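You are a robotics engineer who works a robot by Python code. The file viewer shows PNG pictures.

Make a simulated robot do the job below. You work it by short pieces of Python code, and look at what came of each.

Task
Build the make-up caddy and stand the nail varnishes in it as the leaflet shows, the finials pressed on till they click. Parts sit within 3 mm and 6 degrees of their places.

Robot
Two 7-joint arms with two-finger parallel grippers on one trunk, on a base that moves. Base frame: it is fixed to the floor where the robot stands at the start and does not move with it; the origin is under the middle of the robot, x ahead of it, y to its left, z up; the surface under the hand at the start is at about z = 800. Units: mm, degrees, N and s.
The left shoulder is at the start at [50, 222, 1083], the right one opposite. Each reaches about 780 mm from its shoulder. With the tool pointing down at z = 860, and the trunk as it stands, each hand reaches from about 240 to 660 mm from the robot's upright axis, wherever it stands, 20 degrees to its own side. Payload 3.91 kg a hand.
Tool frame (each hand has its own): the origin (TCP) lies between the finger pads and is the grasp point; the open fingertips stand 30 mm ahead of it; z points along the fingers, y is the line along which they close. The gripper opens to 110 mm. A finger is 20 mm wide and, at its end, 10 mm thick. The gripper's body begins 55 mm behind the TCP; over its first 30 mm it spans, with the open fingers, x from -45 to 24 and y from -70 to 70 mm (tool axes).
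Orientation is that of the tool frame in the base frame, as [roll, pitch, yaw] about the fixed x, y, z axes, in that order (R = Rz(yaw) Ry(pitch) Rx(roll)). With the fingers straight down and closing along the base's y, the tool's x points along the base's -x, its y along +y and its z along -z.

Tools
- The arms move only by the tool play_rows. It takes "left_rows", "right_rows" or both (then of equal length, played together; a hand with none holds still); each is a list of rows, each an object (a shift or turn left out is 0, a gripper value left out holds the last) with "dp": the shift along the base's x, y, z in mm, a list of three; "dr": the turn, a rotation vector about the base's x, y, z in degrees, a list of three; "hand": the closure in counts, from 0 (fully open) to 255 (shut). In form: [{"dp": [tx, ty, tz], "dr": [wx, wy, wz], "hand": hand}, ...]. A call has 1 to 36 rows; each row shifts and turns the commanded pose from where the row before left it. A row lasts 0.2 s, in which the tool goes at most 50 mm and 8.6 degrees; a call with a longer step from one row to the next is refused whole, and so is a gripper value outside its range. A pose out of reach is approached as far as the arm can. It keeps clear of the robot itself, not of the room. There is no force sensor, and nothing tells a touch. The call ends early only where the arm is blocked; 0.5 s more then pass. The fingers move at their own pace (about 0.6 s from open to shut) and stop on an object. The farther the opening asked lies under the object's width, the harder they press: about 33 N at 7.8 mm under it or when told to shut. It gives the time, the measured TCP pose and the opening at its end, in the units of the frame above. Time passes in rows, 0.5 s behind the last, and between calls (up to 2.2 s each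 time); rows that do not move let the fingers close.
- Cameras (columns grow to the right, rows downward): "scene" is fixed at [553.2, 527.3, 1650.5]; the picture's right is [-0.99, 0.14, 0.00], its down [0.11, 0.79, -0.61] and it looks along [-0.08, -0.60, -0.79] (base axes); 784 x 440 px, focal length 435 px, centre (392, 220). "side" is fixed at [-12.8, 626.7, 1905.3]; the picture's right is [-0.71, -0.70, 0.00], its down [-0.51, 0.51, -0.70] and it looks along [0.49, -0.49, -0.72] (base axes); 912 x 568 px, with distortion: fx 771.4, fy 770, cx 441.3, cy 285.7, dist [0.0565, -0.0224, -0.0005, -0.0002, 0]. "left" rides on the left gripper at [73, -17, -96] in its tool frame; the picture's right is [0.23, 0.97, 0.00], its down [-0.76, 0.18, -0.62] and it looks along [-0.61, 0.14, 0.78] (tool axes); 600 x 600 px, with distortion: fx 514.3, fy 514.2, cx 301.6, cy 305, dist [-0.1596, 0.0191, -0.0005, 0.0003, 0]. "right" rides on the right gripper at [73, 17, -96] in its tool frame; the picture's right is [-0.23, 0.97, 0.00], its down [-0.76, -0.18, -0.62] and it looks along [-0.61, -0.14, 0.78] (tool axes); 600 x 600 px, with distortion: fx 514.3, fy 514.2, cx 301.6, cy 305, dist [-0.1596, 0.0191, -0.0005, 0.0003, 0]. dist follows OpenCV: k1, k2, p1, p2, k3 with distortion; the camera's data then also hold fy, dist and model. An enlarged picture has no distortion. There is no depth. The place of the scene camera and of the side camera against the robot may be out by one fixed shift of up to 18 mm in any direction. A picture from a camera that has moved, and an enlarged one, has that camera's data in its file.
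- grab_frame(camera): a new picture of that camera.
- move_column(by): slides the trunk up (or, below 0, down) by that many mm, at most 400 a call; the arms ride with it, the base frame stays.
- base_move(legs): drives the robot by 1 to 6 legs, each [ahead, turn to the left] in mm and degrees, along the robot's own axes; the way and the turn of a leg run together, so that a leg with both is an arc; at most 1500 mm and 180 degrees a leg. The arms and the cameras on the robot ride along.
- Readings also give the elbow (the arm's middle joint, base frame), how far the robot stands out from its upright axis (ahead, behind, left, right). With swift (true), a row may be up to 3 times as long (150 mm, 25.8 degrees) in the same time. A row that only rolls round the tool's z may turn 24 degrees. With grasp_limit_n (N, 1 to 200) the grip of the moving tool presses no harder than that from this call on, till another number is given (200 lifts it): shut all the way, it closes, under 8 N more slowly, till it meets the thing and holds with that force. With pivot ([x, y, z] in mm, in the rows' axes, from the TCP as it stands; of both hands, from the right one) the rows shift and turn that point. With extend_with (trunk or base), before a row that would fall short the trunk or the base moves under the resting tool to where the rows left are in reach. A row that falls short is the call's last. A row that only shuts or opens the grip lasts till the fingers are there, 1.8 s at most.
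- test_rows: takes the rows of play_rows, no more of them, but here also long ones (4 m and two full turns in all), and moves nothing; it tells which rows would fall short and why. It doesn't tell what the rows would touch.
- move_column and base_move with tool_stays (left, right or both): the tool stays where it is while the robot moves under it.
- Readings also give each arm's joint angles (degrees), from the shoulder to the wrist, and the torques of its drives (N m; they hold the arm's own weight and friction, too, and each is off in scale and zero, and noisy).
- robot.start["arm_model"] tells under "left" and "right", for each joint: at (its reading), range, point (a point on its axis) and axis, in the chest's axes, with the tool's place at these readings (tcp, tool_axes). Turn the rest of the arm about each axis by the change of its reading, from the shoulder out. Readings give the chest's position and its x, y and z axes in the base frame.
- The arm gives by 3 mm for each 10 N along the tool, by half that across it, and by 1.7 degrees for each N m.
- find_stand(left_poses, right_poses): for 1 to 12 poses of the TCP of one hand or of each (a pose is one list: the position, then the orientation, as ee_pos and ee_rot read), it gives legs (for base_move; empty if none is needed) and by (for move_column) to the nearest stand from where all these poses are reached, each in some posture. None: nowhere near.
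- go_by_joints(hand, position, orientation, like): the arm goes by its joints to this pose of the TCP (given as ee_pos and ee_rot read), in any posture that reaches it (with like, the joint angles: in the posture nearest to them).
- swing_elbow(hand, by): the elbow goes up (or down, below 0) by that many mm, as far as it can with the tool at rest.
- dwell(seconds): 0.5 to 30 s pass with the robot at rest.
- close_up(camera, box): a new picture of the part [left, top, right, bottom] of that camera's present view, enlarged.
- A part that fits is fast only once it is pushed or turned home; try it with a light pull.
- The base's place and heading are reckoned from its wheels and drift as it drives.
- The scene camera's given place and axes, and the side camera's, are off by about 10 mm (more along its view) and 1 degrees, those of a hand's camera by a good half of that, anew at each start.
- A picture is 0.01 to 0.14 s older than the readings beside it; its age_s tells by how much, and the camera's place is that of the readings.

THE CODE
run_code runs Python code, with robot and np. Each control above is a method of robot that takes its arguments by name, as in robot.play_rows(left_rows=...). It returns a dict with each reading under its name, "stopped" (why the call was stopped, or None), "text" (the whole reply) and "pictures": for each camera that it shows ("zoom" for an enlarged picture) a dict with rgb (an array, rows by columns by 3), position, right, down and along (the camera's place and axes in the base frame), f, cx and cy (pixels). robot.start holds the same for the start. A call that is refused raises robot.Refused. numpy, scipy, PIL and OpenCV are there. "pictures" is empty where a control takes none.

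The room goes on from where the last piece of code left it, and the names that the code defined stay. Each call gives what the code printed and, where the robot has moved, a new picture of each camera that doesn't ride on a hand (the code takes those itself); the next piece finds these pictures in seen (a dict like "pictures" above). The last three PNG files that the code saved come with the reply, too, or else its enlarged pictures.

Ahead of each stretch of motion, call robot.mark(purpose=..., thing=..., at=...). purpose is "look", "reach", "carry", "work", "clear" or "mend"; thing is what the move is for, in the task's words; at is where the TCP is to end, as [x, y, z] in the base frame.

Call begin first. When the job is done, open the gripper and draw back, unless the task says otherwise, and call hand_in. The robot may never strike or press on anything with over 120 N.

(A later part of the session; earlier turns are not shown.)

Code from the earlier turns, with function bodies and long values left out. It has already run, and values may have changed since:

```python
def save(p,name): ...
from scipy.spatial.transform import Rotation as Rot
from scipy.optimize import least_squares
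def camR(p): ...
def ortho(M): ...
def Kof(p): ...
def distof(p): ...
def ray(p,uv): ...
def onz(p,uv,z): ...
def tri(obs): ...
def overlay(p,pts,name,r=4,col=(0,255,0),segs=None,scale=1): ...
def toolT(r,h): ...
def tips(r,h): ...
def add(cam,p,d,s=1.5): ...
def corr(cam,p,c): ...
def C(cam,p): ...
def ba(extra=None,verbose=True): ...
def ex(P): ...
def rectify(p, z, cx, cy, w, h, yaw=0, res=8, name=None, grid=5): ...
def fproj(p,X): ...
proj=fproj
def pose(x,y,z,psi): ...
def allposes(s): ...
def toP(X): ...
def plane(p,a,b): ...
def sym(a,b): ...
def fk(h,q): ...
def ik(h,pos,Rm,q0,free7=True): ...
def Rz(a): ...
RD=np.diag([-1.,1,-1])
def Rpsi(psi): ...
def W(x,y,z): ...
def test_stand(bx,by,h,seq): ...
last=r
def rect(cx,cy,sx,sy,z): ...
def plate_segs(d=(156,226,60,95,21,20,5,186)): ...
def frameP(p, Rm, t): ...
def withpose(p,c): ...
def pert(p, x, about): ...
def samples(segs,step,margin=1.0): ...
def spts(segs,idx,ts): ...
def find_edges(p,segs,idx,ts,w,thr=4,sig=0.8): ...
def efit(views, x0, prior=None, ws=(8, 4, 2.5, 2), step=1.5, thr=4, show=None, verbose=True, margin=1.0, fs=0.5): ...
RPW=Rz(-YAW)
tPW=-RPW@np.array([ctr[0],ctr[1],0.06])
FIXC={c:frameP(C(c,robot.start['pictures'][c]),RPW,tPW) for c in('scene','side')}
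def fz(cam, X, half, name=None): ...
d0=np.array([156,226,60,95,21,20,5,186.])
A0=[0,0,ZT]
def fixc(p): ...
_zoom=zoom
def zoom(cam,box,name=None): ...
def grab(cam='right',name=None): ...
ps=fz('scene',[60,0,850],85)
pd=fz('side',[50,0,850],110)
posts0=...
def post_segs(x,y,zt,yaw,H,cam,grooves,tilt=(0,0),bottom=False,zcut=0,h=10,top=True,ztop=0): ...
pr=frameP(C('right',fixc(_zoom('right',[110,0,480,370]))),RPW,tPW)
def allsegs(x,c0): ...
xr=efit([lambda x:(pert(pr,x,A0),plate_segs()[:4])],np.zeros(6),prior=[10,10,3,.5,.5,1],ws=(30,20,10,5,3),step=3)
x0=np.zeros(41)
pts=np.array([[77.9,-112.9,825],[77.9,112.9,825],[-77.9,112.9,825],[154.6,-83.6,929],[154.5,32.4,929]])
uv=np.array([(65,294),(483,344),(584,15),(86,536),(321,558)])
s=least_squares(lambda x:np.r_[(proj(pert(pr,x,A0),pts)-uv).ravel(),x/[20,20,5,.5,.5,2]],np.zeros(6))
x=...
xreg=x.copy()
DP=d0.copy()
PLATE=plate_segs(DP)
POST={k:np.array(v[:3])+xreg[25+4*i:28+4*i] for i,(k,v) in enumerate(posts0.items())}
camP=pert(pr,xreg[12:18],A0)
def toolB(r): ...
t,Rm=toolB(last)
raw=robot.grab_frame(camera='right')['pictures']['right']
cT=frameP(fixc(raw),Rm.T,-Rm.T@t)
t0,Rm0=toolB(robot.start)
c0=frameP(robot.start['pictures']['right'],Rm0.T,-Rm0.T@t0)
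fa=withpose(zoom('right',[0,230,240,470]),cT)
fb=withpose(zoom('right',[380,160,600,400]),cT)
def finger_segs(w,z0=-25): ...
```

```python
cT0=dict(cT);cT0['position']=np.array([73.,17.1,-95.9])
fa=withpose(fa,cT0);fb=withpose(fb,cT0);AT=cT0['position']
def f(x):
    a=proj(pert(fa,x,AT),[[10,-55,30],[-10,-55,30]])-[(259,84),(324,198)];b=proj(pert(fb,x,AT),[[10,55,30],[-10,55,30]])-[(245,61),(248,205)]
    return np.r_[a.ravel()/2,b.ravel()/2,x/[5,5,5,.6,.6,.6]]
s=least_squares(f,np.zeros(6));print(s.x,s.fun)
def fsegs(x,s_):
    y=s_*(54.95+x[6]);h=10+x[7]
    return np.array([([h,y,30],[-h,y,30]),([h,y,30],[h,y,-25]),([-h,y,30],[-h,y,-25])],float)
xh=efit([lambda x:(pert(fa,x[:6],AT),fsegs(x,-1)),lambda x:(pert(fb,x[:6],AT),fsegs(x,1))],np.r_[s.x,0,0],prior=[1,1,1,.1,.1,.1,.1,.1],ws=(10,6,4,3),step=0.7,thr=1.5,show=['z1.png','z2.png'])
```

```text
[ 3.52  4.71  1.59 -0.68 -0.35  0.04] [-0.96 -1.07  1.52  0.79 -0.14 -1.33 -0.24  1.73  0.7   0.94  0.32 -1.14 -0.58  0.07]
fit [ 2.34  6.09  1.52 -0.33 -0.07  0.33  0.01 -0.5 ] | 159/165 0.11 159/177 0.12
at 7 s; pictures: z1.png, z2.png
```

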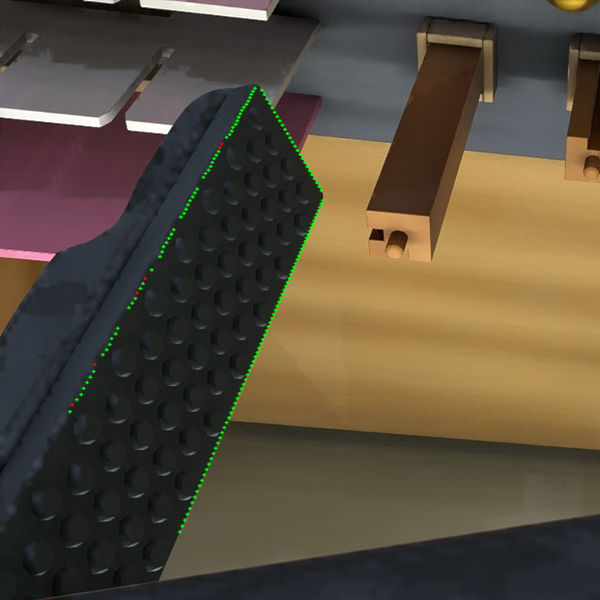

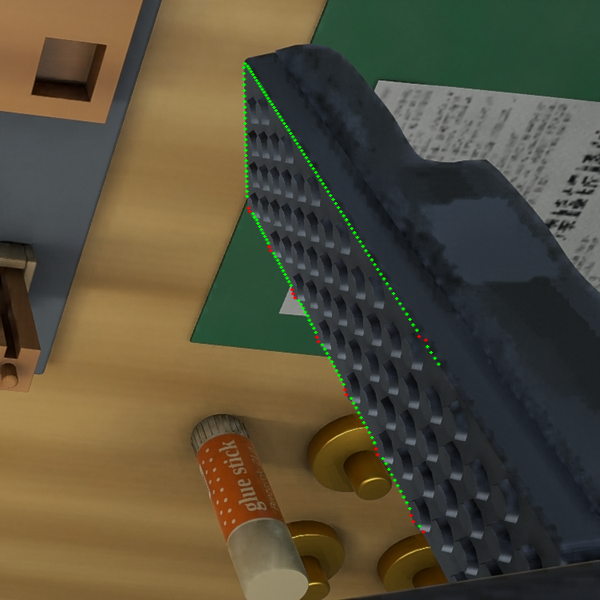

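```python
HE={k:v for k,v in pert(cT0,xh[:6],AT).items() if k in('position','right','down','along')}
def tool_from_cam(cp,he=None):
    he=he or HE
    Rm=ortho(camR(cp)).T@ortho(camR(he));return np.array(cp['position'])-Rm@he['position'],Rm
def cam_from_tool(p,t,Rm,he=None): return frameP(withpose(p,he or HE),Rm,np.array(t,float))
tp,Rp=tool_from_cam(camP);tb,Rb=toolB(last)
print(tp,tb,Rot.from_matrix(Rp@Rb.T).as_rotvec(degrees=True))
def fing3d(t,Rm,w):
    sg=[]
    for s_ in(1,-1):
        for y in(s_*w/2,s_*(w/2+10)): sg+=[([10,y,30],[-10,y,30]),([10,y,30],[10,y,10]),([-10,y,30],[-10,y,10])]
    return [(t+Rm@np.array(a,float),t+Rm@np.array(b,float)) for a,b in sg]
a=fz('scene',tp+[0,20,-20],50);overlay(a,None,'z1.png',segs=fing3d(tp,Rp,109.9))
a=fz('side',tp+[0,0,-20],60);overlay(a,None,'z2.png',segs=fing3d(tp,Rp,109.9))
```

```text
[ -25.21   -4.76 1109.58] [ 500.9  209.9 1108.1] [-0.05 -0.06  6.11]
at 7 s; pictures: z1.png, z2.png
```

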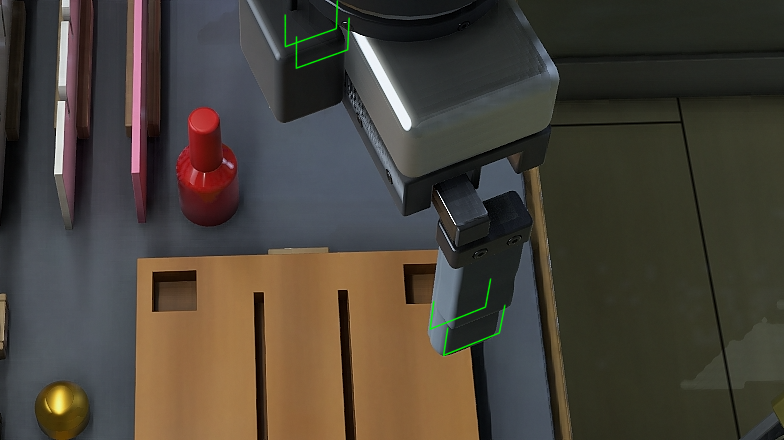

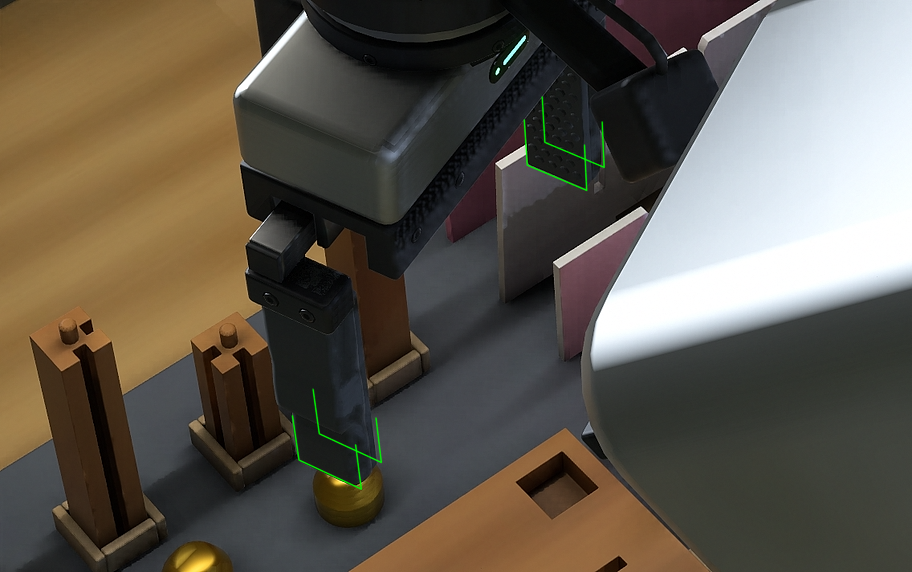

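```python
BP={'R':Rz(6.11)};BP['t']=tp-BP['R']@tb
def measP(r=None):
    t,Rm=toolB(r or last);return BP['R']@t+BP['t'],BP['R']@Rm
def ang(Rm):
    M=Rm@RD.T;psi=np.degrees(np.arctan2(M[1,0]-M[0,1],M[0,0]+M[1,1]))
    if psi>100: psi-=360
    return np.r_[Rot.from_matrix(M@Rz(-psi)).as_rotvec(degrees=True)[:2],psi]
def Rof(a): return Rot.from_rotvec([a[0],a[1],0],degrees=True).as_matrix()@Rz(a[2])@RD
def state(r=None):
    t,Rm=measP(r);return np.r_[t,ang(Rm)]
CMD={'t':tb.copy(),'R':Rb.copy()}   # commanded pose, base frame
def cmdstate(): return np.r_[BP['R']@CMD['t']+BP['t'],ang(BP['R']@CMD['R'])]
def hcount(w): return int(round(np.clip(255*(1-w/110),0,255)))
def S(x,y,z,psi,tx=0,ty=0): return np.array([x,y,z,tx,ty,psi],float)
def plan(wps,v=42,w=8.2,blend=25,ease=2.0):
    pts=[cmdstate()]+[np.array(a,float) for a in wps];dense=[pts[0]]
    for i in range(1,len(pts)-1):
        a,b,c=pts[i-1:i+2];la=np.linalg.norm((b-a)[:3]);lc=np.linalg.norm((c-b)[:3]);rr=min(blend,la/2,lc/2)
        p0=b+(a-b)*rr/max(la,1e-6);p1=b+(c-b)*rr/max(lc,1e-6)
        for t in np.linspace(0,1,12): dense.append((1-t)**2*p0+2*t*(1-t)*b+t*t*p1)
    dense.append(pts[-1]);dense=np.array(dense);d=np.diff(dense,axis=0)
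    cost=np.r_[0,np.cumsum(np.maximum(np.linalg.norm(d[:,:3],axis=1)/v,np.linalg.norm(d[:,3:],axis=1)/w)+1e-9)];T=cost[-1]
    n=1
    while True:
        k=np.arange(n)+0.5;sp=np.minimum(1,np.minimum(k,n-k)/ease+0.15)
        if sp.sum()>=T: break
        n+=1
    s=np.cumsum(sp)/sp.sum()*T
    return np.array([np.interp(s,cost,dense[:,j]) for j in range(6)]).T
def rows_of(states):
    rows=[];t0,R0=CMD['t'],CMD['R']
    for s in states:
        t=BP['R'].T@(s[:3]-BP['t']);Rm=BP['R'].T@Rof(s[3:])
        rows.append(dict(dp=[float(a) for a in t-t0],dr=[float(a) for a in Rot.from_matrix(Rm@R0.T).as_rotvec(degrees=True)]));t0,R0=t,Rm
    return rows,t0,R0
LOG=[]
def play(rows,t1=None,R1=None,**kw):
    global last
    r=robot.play_rows(right_rows=rows,**kw);last=r
    if t1 is not None: CMD['t'],CMD['R']=t1,R1
    c,m=cmdstate(),state();LOG.append((c,m,r['right_joint angles'],r['right_joint torques']))
    print('t',r['t'],'rows',len(rows),'meas',m,'err',m-c,'w',r['right_width'],'stopped',r['stopped']);print('   q',r['right_joint angles'],'tau',r['right_joint torques'],'elbow z',r['right_elbow'][2],'chest',r['chest position'])
    if r['stopped']: print(r['text'])
    return r
def go(wps,width=None,wrow=0,test=True,**kw):
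    pk={k:kw.pop(k) for k in('v','w','blend','ease') if k in kw}
    st=plan(wps,**pk);rows,t1,R1=rows_of(st)
    if width is not None: rows[min(wrow,len(rows)-1)]['hand']=hcount(width)
    if test:
        tx=robot.test_rows(right_rows=rows)['text']
        if 'every row is in reach' not in tx: print(tx);raise RuntimeError('reach')
    return play(rows,t1,R1,**kw)
def grip(width,**kw): return play([dict(hand=hcount(width))],**kw)
def atB(s): return [float(round(a,1)) for a in BP['R'].T@(np.array(s[:3])-BP['t'])]
def mark(purpose,thing,s): robot.mark(purpose=purpose,thing=thing,at=atB(s))
print(state())
p=POST['P1'];mark('reach','tall post',[p[0],p[1],926])
go([S(p[0]-15,p[1],1010,0),S(p[0],p[1],968,0)],width=38,wrow=1)
H=grab('right','h.png')
```

```text
[ -25.21   -4.76 1109.58    0.09    0.04   21.21]
t 9.4 rows 8 meas [154.9  -84.54 967.78  -0.     0.2    0.21] err [ 0.13 -0.67 -0.22 -0.    0.2   0.21] w 38.1 stopped None
   q [104.0, 42.4, -98.4, 77.5, -80.0, 93.4, -124.1] tau [13.5, -2.05, 6.98, -2.02, -0.1, 0.0, 0.21] elbow z 1137.2 chest [98.3, 226.0, 1082.8]
at 9 s; pictures: scene, side, h.png
```

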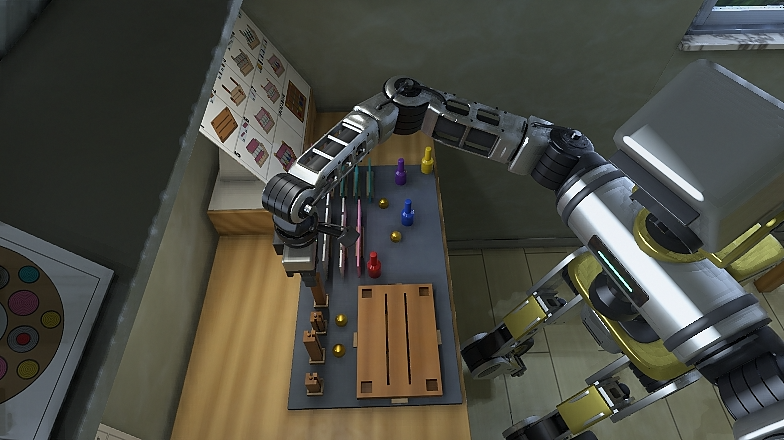

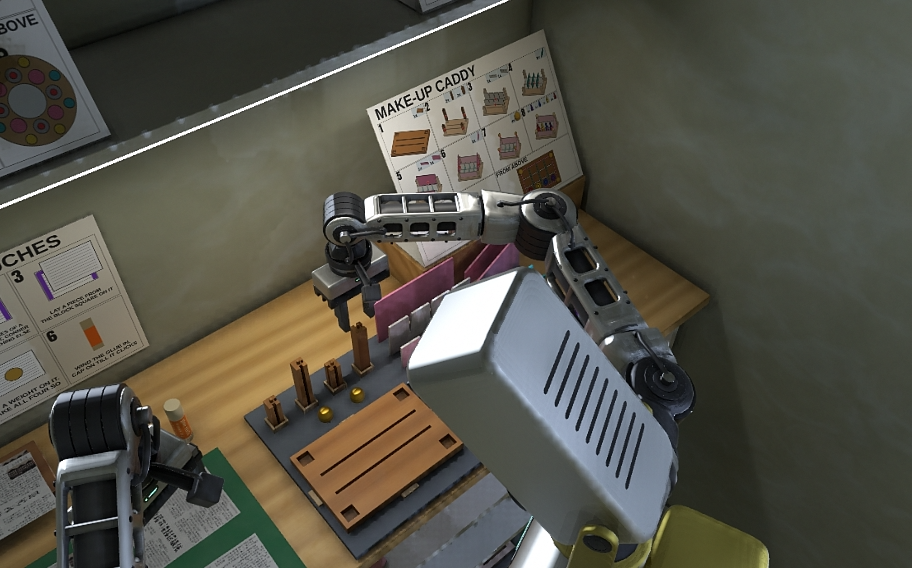

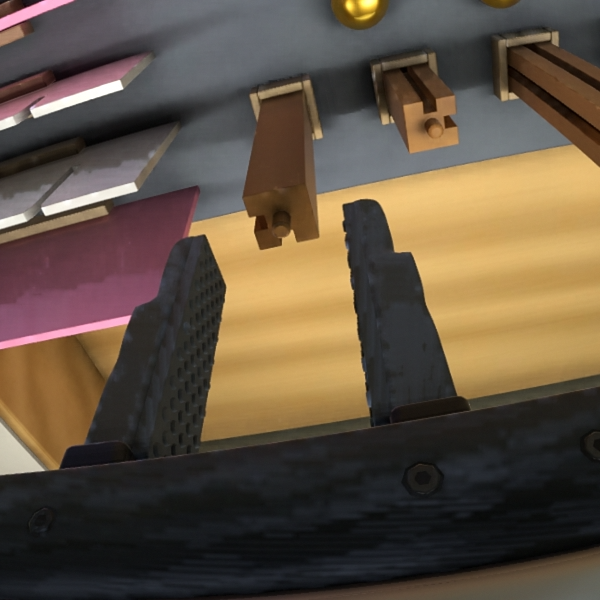

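```python
HP=9.87
def hand_pic(p,x,s=None):
    s=state() if s is None else s
    s=np.array(s)+np.r_[x[:3],x[3:6]]
    return cam_from_tool(p,s[:3],Rof(s[3:]))
def posts_src(cam,keys): return np.concatenate([post_segs(*POST[k],0,POST[k][2]-809,cam,posts0[k][3],zcut=14,h=HP) for k in keys])
hz=zoom('right',[220,0,600,330]);s0=state();cp=hand_pic(hz,np.zeros(6))['position']
sg=posts_src(cp,['P1','P2','P3'])
x=efit([lambda x:(hand_pic(hz,x,s0),sg)],np.zeros(6),prior=[3,3,3,.3,.3,.3],ws=(10,6,3,2),step=1,thr=2.5,show=['z1.png'])
CALV=[(s0,s0+x,'P1 hover')]
```

```text
fit [ 0.17  0.7   0.32  0.09 -0.02 -0.08] | 735/778 0.16
at 9 s; pictures: z1.png
```

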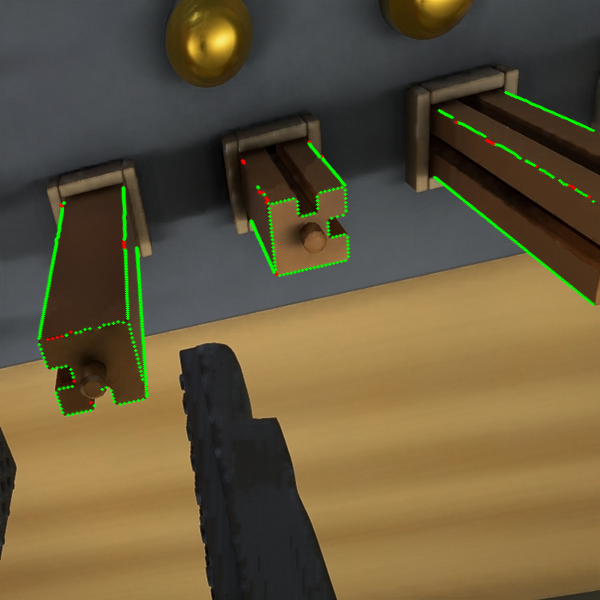

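```python
go([S(p[0]-0.2,p[1],926,-0.1,0,-0.1)],v=25)
grip(0)
H=grab('right','h.png')
```

```text
t 10.3 rows 3 meas [153.62 -84.78 926.38   0.1    0.1    0.21] err [-0.95 -0.91  0.38  0.1   0.2   0.31] w 38.1 stopped None
   q [101.1, 43.0, -101.4, 79.3, -81.2, 87.8, -123.5] tau [12.84, -1.48, 7.32, -2.33, -0.06, -0.04, 0.25] elbow z 1120.2 chest [96.5, 225.6, 1081.9]
t 10.9 rows 1 meas [153.31 -84.71 926.68  -0.     0.1    0.21] err [-1.26 -0.84  0.68 -0.    0.2   0.31] w 19.3 stopped None
   q [101.1, 43.2, -101.4, 79.7, -81.3, 87.8, -123.3] tau [13.48, -1.96, 7.24, -2.79, 0.02, 0.07, 0.18] elbow z 1123.1 chest [96.5, 225.6, 1081.9]
at 11 s; pictures: scene, side, h.png
```

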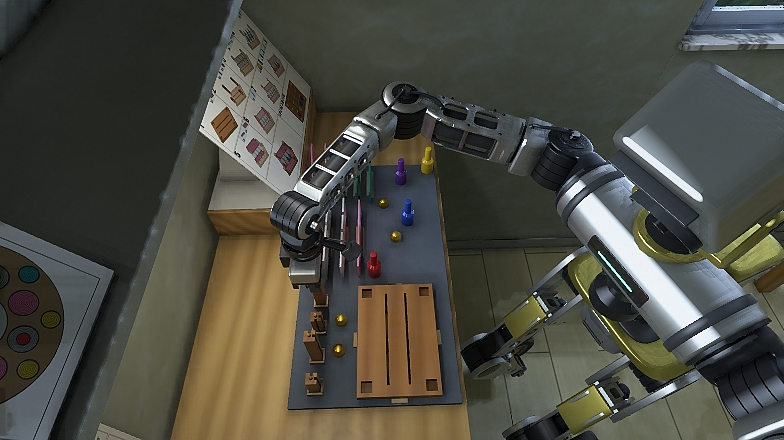

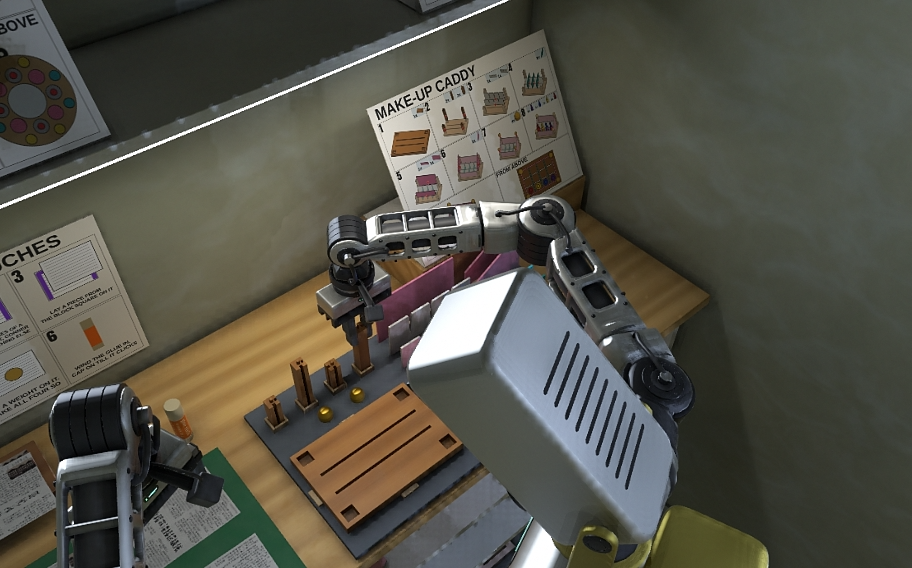

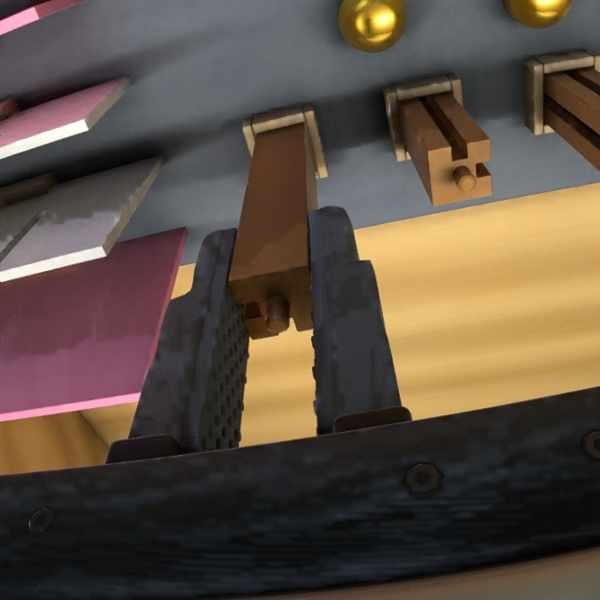

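```python
hz=zoom('right',[200,40,600,360]);s0=state();cp=hand_pic(hz,np.zeros(6))['position']
sg=posts_src(cp,['P2','P3'])
x=efit([lambda x:(hand_pic(hz,x,s0),sg)],np.zeros(6),prior=[3,3,3,.05,.05,.05],ws=(6,3,2),step=1,thr=2.5)
print(s0+x)
c=cmdstate();mark('carry','tall post',[60,96,936])
go([S(c[0],c[1],975,0),S(100,10,975,-50),S(60,96.2,970,-90),S(60,96.2,948,-90)])
H=grab('right','h.png');a=fz('scene',[60,95,850],37,'z1.png');b=fz('side',[60,95,850],48,'z2.png')
```

```text
fit [ 0.04  0.77 -0.47  0.08  0.01 -0.14] | 300/317 0.16
[153.35 -83.94 926.21   0.08   0.11   0.07]
t 14.1 rows 14 meas [ 62.65  96.17 947.78   0.     0.   -90.09] err [ 2.65 -0.03 -0.22  0.    0.   -0.09] w 19.3 stopped None
   q [105.3, 16.9, -103.1, 76.6, -73.7, 85.3, -11.3] tau [13.94, -0.73, 7.05, -2.87, -0.13, -0.07, 0.14] elbow z 1153.5 chest [96.5, 225.6, 1081.7]
at 14 s; pictures: scene, side, h.png, z1.png, z2.png
```

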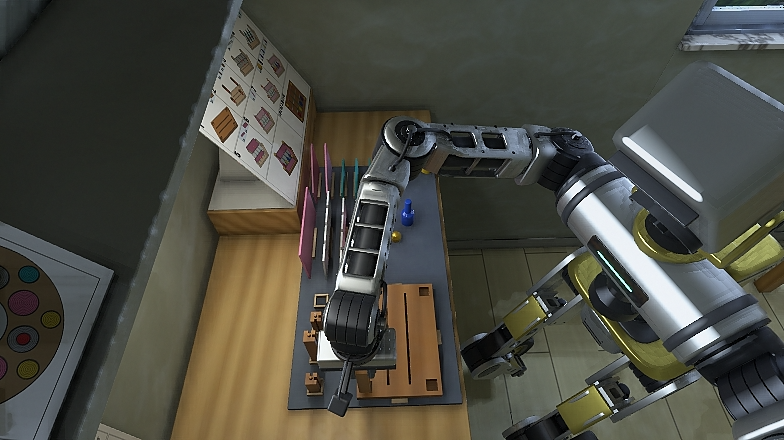

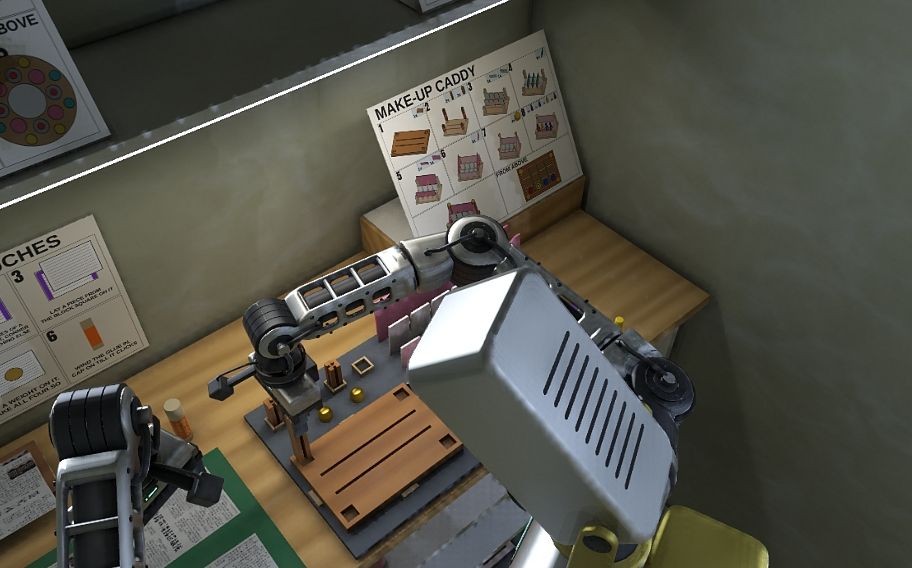

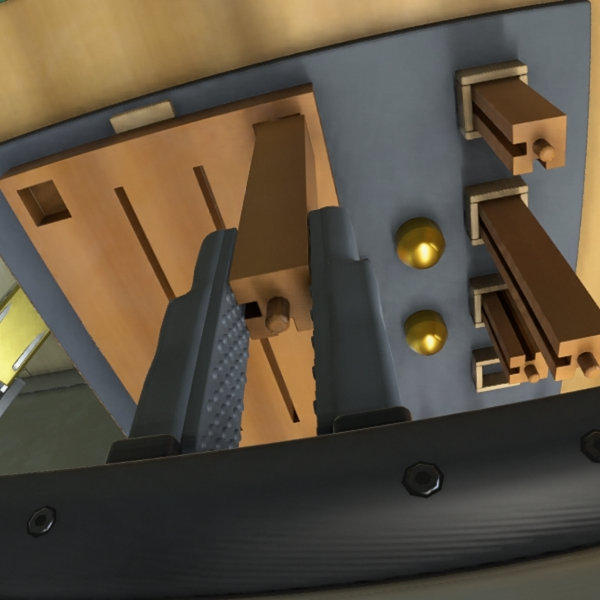

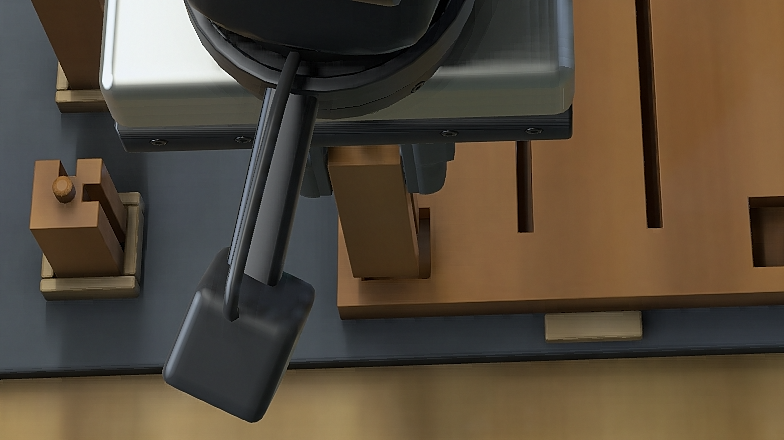

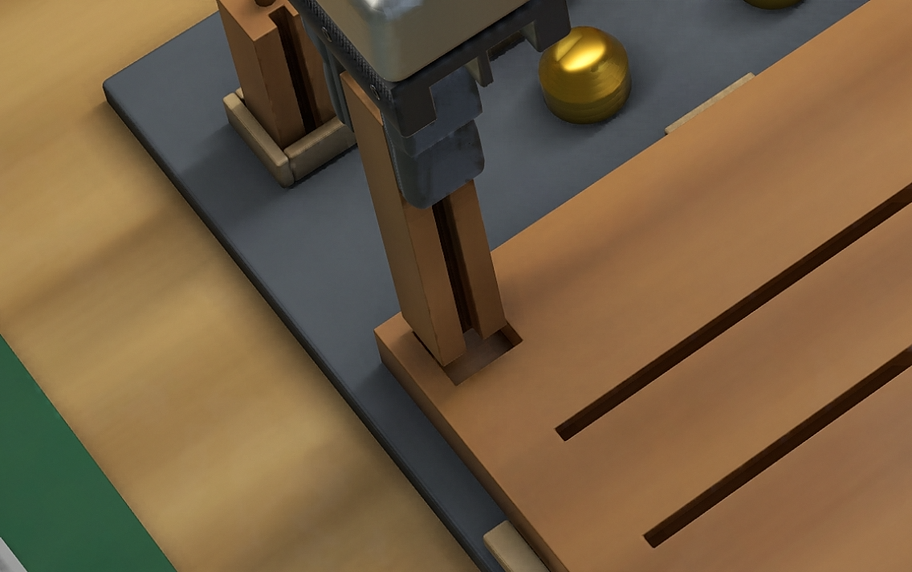

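```python
def held_post(y,Ht,cam,gro,top=False,ztop=0,bottom=True):
    # y: bottom centre xyz, tilt x, tilt y, yaw(small); grooves in plate directions
    Rm=Rot.from_rotvec([y[3],y[4],0],degrees=True).as_matrix();o=np.array(y[:3])+Rm@[0,0,Ht]
    return post_segs(o[0],o[1],o[2],y[5],Ht,cam,gro,tilt=(y[3],y[4]),bottom=bottom,h=HP,top=top,ztop=ztop)
hz=zoom('right',[0,40,400,380]);hb=zoom('right',[230,80,350,200],'z3.png');s0=state();cp=hand_pic(hz,np.zeros(6))['position']
xs=efit([lambda x:(hand_pic(hz,x,s0),PLATE)],np.zeros(6),prior=[3,3,3,.3,.3,.3],ws=(8,5,3,2),step=1,thr=3,show=['h.png'])
y0=np.array([62.6,95.3,830.5,0,0,0]);gro=[2,3]
vw=[lambda x:(hand_pic(hz,x[6:],s0),np.concatenate([PLATE,held_post(x[:6],112,cp,gro,top=True)])),
    lambda x:(a,held_post(x[:6],112,a['position'],gro,ztop=30)),lambda x:(b,held_post(x[:6],112,b['position'],gro,ztop=30))]
x=efit(vw,np.r_[y0,xs],prior=[3,3,3,1,1,1,3,3,3,.3,.3,.3],ws=(5,3,2),step=1,thr=2,show=['h.png','z1.png','z2.png'])
print('tool',s0+x[6:])
```

```text
fit [ 0.12  1.59 -0.21  0.03  0.01 -0.02] | 869/932 0.07
fit [ 62.69  96.26 830.98  -0.08  -0.03  -0.11   0.24   1.41  -0.3    0.09   0.07  -0.05] | 1207/1316 0.10 197/214 0.19 242/260 0.26
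tool [ 62.89  97.58 947.48   0.09   0.07 -90.14]
at 14 s; pictures: h.png, z1.png, z2.png
```

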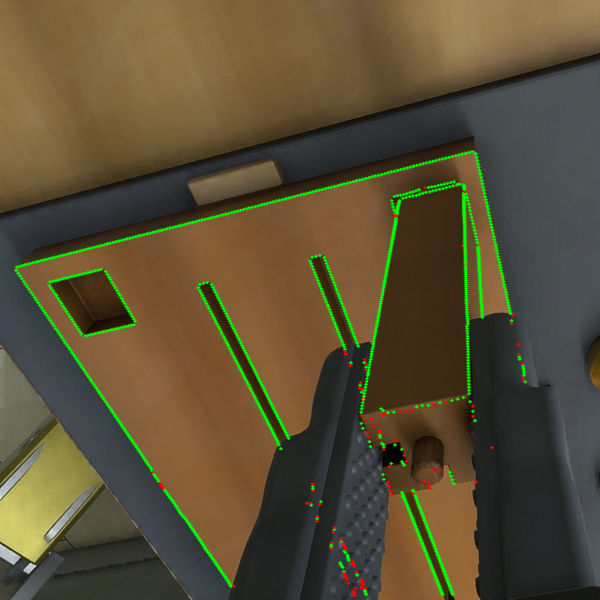

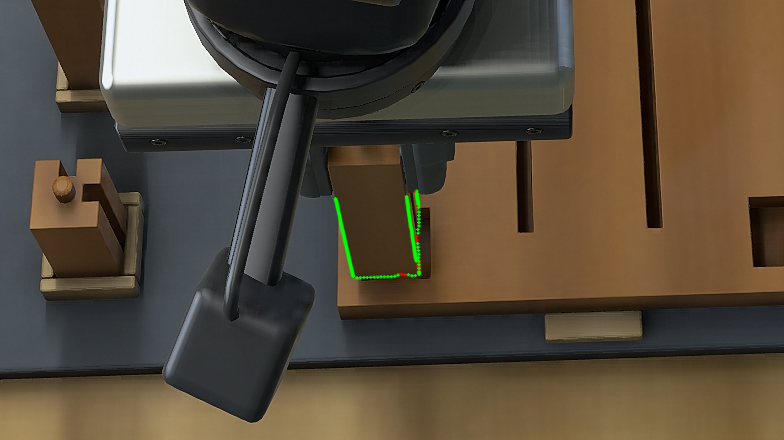

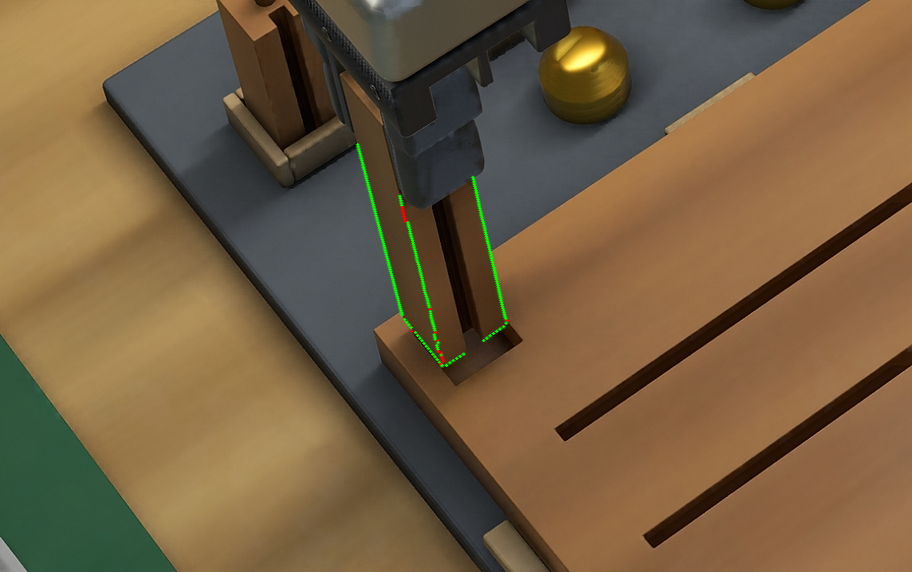

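View /workdir/runs/start0/z3.png

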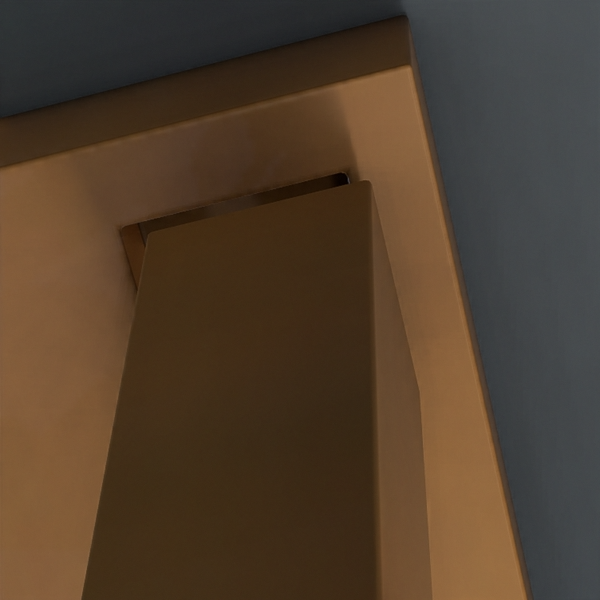

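```python
CALV.append((s0,s0+x[6:],'BL hover'))
def rel(d,n=None,width=None,**kw):
    d=np.r_[d,np.zeros(6-len(d))]
    if n is None: return go([cmdstate()+d],width=width,**kw)
    c=cmdstate();rows,t1,R1=rows_of([c+d*(i+1)/n for i in range(n)])
    if width is not None: rows[0]['hand']=hcount(width)
    return play(rows,t1,R1,**kw)
def fit_post(y0,Ht,gro,hbox=(0,40,450,400),xs0=None,use=(1,1),show=True,extra=None,ws=(4,2.5,2)):
    s0=state();hz=zoom('right',hbox);cp=hand_pic(hz,np.zeros(6),s0)['position'];base=PLATE if extra is None else np.concatenate([PLATE,extra(cp)])
    xs=efit([lambda x:(hand_pic(hz,x,s0),base)],np.zeros(6) if xs0 is None else xs0,prior=[3,3,3,.1,.1,.1],ws=(8,5,3,2),step=1,thr=3)
    X=np.array(y0[:3])+[0,0,20];a=fz('scene',X,37);b=fz('side',X,48)
    vw=[lambda x:(hand_pic(hz,x[6:],s0),np.concatenate([base,held_post(x[:6],Ht,cp,gro,top=False,ztop=2)]))]
    if use[0]: vw.append(lambda x:(a,held_post(x[:6],Ht,a['position'],gro,ztop=28)))
    if use[1]: vw.append(lambda x:(b,held_post(x[:6],Ht,b['position'],gro,ztop=28)))
    x=efit(vw,np.r_[y0,xs],prior=[3,3,1,.5,.5,.5,3,3,3,.1,.1,.1],ws=ws,step=1,thr=2,show=['h.png','z1.png','z2.png'] if show else None)
    print('post',x[:6],'tool',s0+x[6:]);CALV.append((s0,s0+x[6:],'post'))
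    return x,s0+x[6:]
rel([-2.7,-1.25,-3.5,0,0,0.1],n=2)
d=state()-s0
x,tl=fit_post(np.r_[x[:3]+d[:3],0,0,0],111,gro,xs0=x[6:],show=False)
```

```text
t 14.9 rows 2 meas [ 58.98  94.67 945.78   0.1   -0.   -90.09] err [ 1.68 -0.28  1.28  0.1  -0.   -0.19] w 19.3 stopped None
   q [105.2, 17.4, -103.2, 77.8, -73.9, 84.9, -10.6] tau [13.43, -0.41, 7.02, -3.14, 0.0, 0.0, 0.11] elbow z 1152.2 chest [96.5, 225.6, 1081.7]
fit [-0.3   2.85  0.32 -0.67 -0.7   0.26] | 1069/1170 0.20
fit [ 59.92  94.67 828.27  -0.44  -1.03  -0.19  -0.54   2.85   0.29  -0.68  -0.78   0.28] | 1356/1511 0.19 117/204 0.88 226/273 0.21
post [ 59.92  94.67 828.27  -0.44  -1.03  -0.19] tool [ 58.45  97.52 946.07  -0.58  -0.78 -89.81]
at 15 s; pictures: scene, side, 087_zoom.png, 088_zoom.png, 089_zoom.png
```

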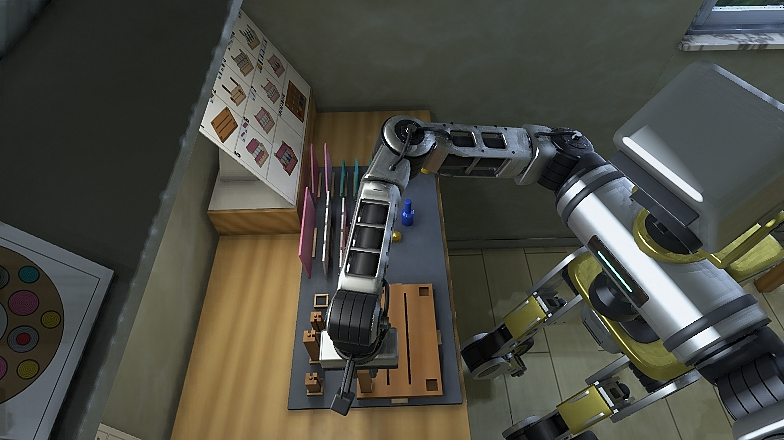

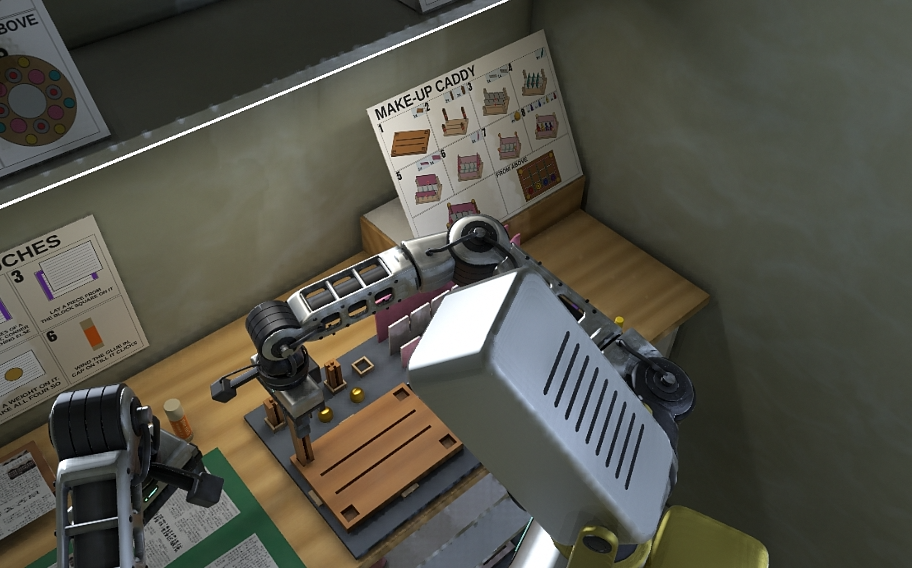

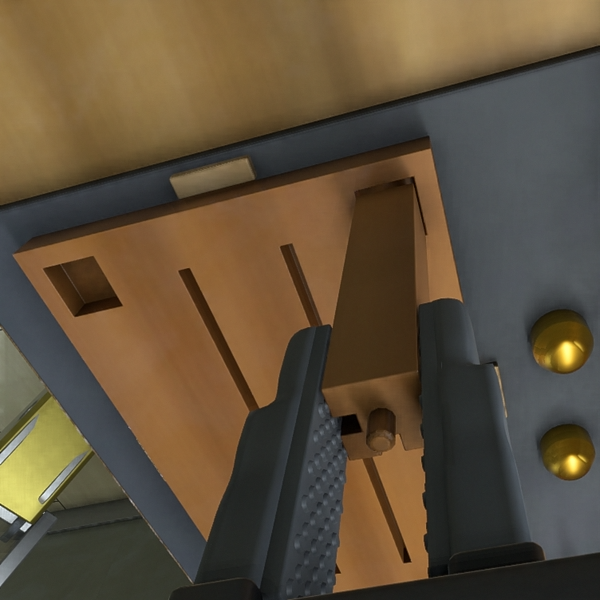

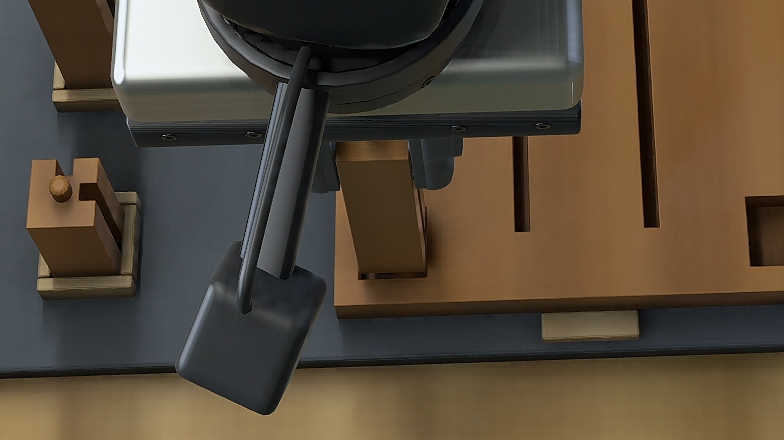

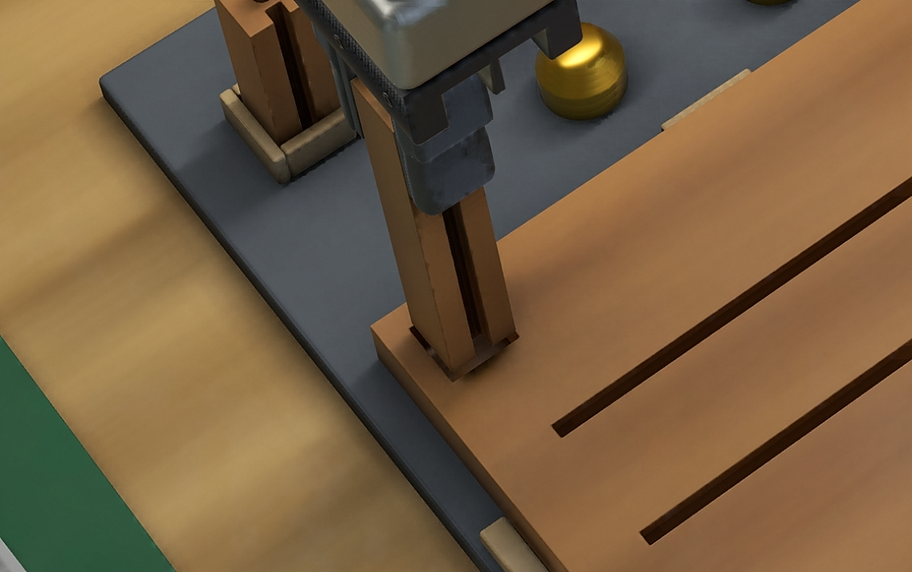

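```python
def state_from_pic(p):
    t,Rm=tool_from_cam(p,cT0);return np.r_[BP['R']@t+BP['t'],ang(BP['R']@Rm)]
def now():
    return state_from_pic(robot.grab_frame(camera='right')['pictures']['right'])
print(state(),now(),now())
hz=zoom('right',(0,40,400,380));s0=state_from_pic(hz);print(s0)
xs=efit([lambda x:(hand_pic(hz,x,s0),PLATE)],[0.2,1.4,-.3,0,0,0],prior=[3,3,3,.1,.1,.1],ws=(8,5,3,2),step=1,thr=3,show=['h.png'])
```

```text
[ 58.98  94.67 945.78   0.1   -0.   -90.09] [ 58.3   93.8  944.43   0.15   0.11 -90.03] [ 58.3   93.8  944.43   0.15   0.11 -90.03]
[ 58.3   93.8  944.43   0.15   0.11 -90.03]
fit [ 1.68  1.99  0.4  -0.06 -0.13 -0.04] | 915/968 0.08
at 15 s; pictures: h.png
```

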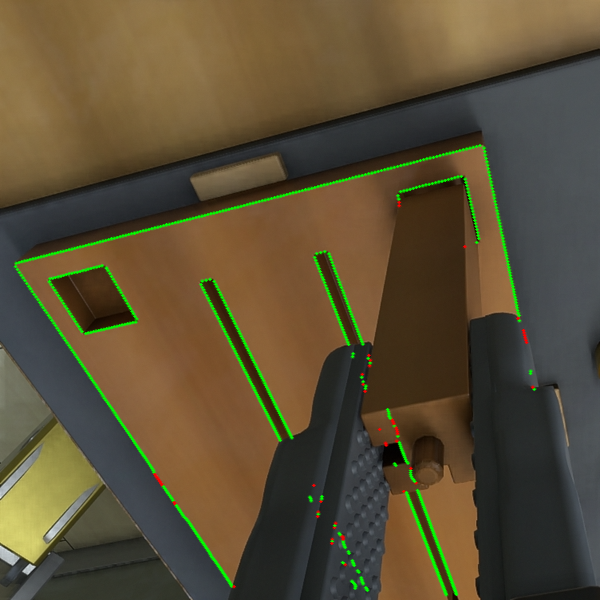

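```python
def fit_post(y0,Ht,gro,tool0,hbox=(0,40,400,380),use=(1,1),show=True,extra=None,ws=(4,2.5,2),ws0=(6,4,3,2),off=None):
    s0=np.array(tool0,float);hz=zoom('right',hbox);cp=hand_pic(hz,np.zeros(6),s0)['position'];base=PLATE if extra is None else np.concatenate([PLATE,extra(cp)])
    xs=efit([lambda x:(hand_pic(hz,x,s0),base)],np.zeros(6),prior=[3,3,3,.03,.03,.03],ws=ws0,step=1,thr=3)
    y0=np.array(y0,float);y0[:3]+=xs[:3]
    X=np.array(y0[:3])+[0,0,20];a=fz('scene',X,37);b=fz('side',X,48)
    vw=[lambda x:(hand_pic(hz,x[6:],s0),np.concatenate([base,held_post(x[:6],Ht,cp,gro,top=False,ztop=2)]))]
    if use[0]: vw.append(lambda x:(a,held_post(x[:6],Ht,a['position'],gro,ztop=28)))
    if use[1]: vw.append(lambda x:(b,held_post(x[:6],Ht,b['position'],gro,ztop=28)))
    x=efit(vw,np.r_[y0,xs],prior=[3,3,1,.3,.3,.3,3,3,3,.05,.05,.05],ws=ws,step=1,thr=2,show=['h.png','z1.png','z2.png'] if show else None)
    print('post',x[:6],'tool',s0+x[6:],'tool-cmd',s0+x[6:]-cmdstate());CALV.append((cmdstate(),s0+x[6:],'post'))
    return x[:6],s0+x[6:]
tl=s0+xs
y,tl=fit_post([tl[0]-.2,tl[1]-1.3,tl[2]-116.5,0,0,0],111,gro,tl)
```

```text
fit [-0.    0.01  0.01 -0.   -0.    0.  ] | 914/967 0.08
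fit [ 59.96  94.54 828.06  -0.09  -0.1   -0.02   0.     0.03  -0.01  -0.01   0.     0.01] | 1215/1288 0.08 198/217 0.09 241/266 0.23
post [ 59.96  94.54 828.06  -0.09  -0.1   -0.02] tool [ 59.98  95.82 944.81   0.08  -0.01 -90.06] tool-cmd [ 2.68  0.87  0.31  0.08 -0.01 -0.16]
at 15 s; pictures: h.png, z1.png, z2.png
```

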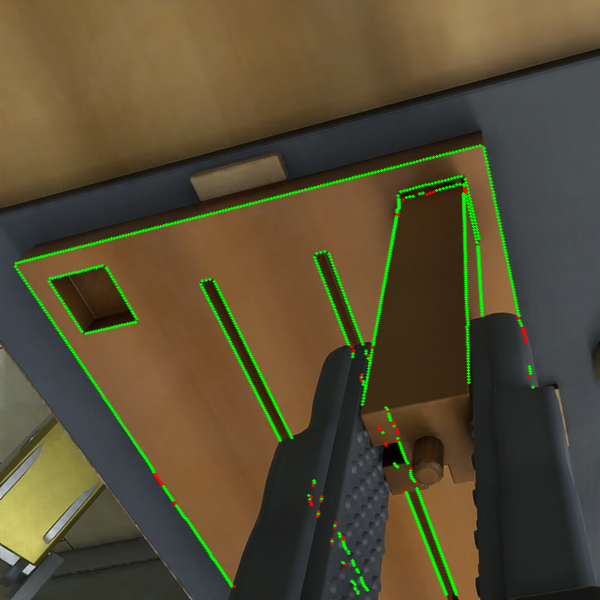

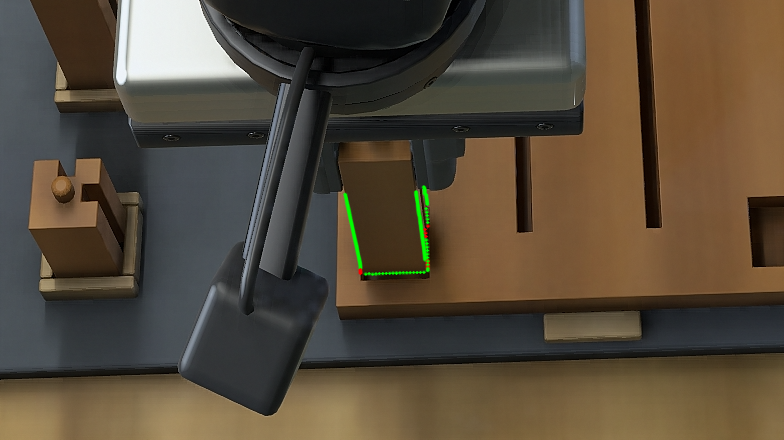

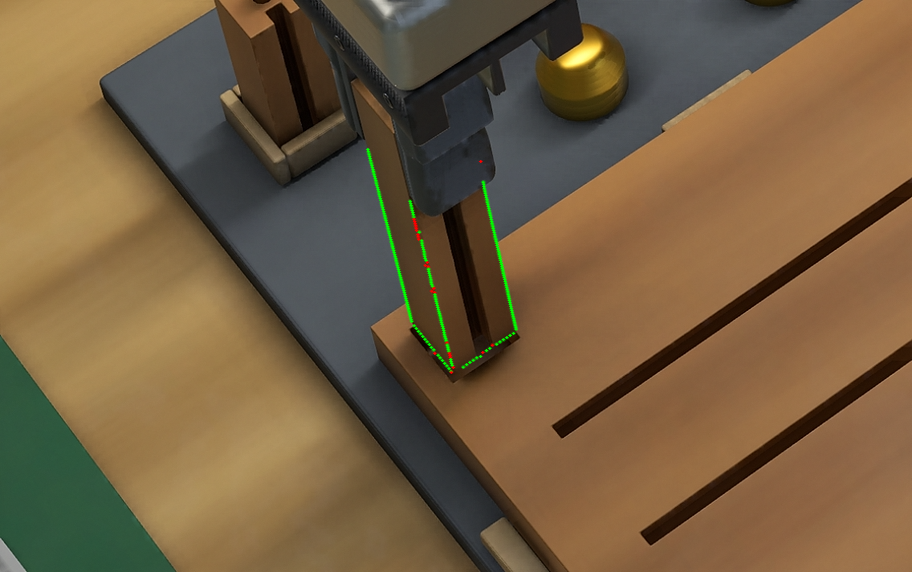

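```python
def zerr(): return 0.5*(state()[2]+now()[2])-cmdstate()[2]
mark('work','tall post',[60,96,929])
c=cmdstate();rows,t1,R1=rows_of([c+[0,0.45,-2,0,0,0],c+[0,0.45,-4.5,0,0,0],c+[0,0.45,-7.5,0,0,0]]);play(rows,t1,R1)
e=zerr();print('zerr',e)
if e<2.2:
    rel([0,0,-8.5],n=2);print('zerr',zerr())
a=fz('scene',[60,95,850],37,'z1.png');b=fz('side',[60,95,850],48,'z2.png')
hz=zoom('right',(0,40,400,380));s0=cmdstate()+[2.7,.9,.3,0,0,0]
xs=efit([lambda x:(hand_pic(hz,x,s0),PLATE)],np.zeros(6),prior=[3,3,3,.03,.03,.03],ws=(6,4,3,2),step=1,thr=3,show=['h.png']);print(s0+xs)
```

```text
t 16.0 rows 3 meas [ 57.59  93.61 937.08   0.    -0.2  -89.99] err [ 0.29 -1.79  0.08  0.   -0.2  -0.09] w 19.3 stopped None
   q [104.6, 17.5, -103.6, 78.5, -74.7, 84.0, -10.1] tau [13.76, -0.41, 6.68, -2.62, 0.33, 0.0, 0.21] elbow z 1151.4 chest [96.6, 225.6, 1081.7]
zerr 0.7737459207460233
t 16.6 rows 2 meas [ 57.62  94.22 930.28   0.1   -0.2  -89.99] err [ 0.32 -1.18  1.78  0.1  -0.2  -0.09] w 19.3 stopped None
   q [103.9, 17.5, -103.9, 78.7, -75.2, 83.4, -10.0] tau [11.09, -1.07, 5.3, -1.98, 0.37, -0.08, 0.27] elbow z 1146.6 chest [96.1, 225.5, 1081.9]
zerr 2.3615930449873304
fit [-0.96 -0.27  2.27  0.03 -0.3  -0.09] | 818/865 0.07
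[ 59.04  96.03 931.07   0.03  -0.3  -89.99]
at 17 s; pictures: scene, side, z1.png, z2.png, h.png
```

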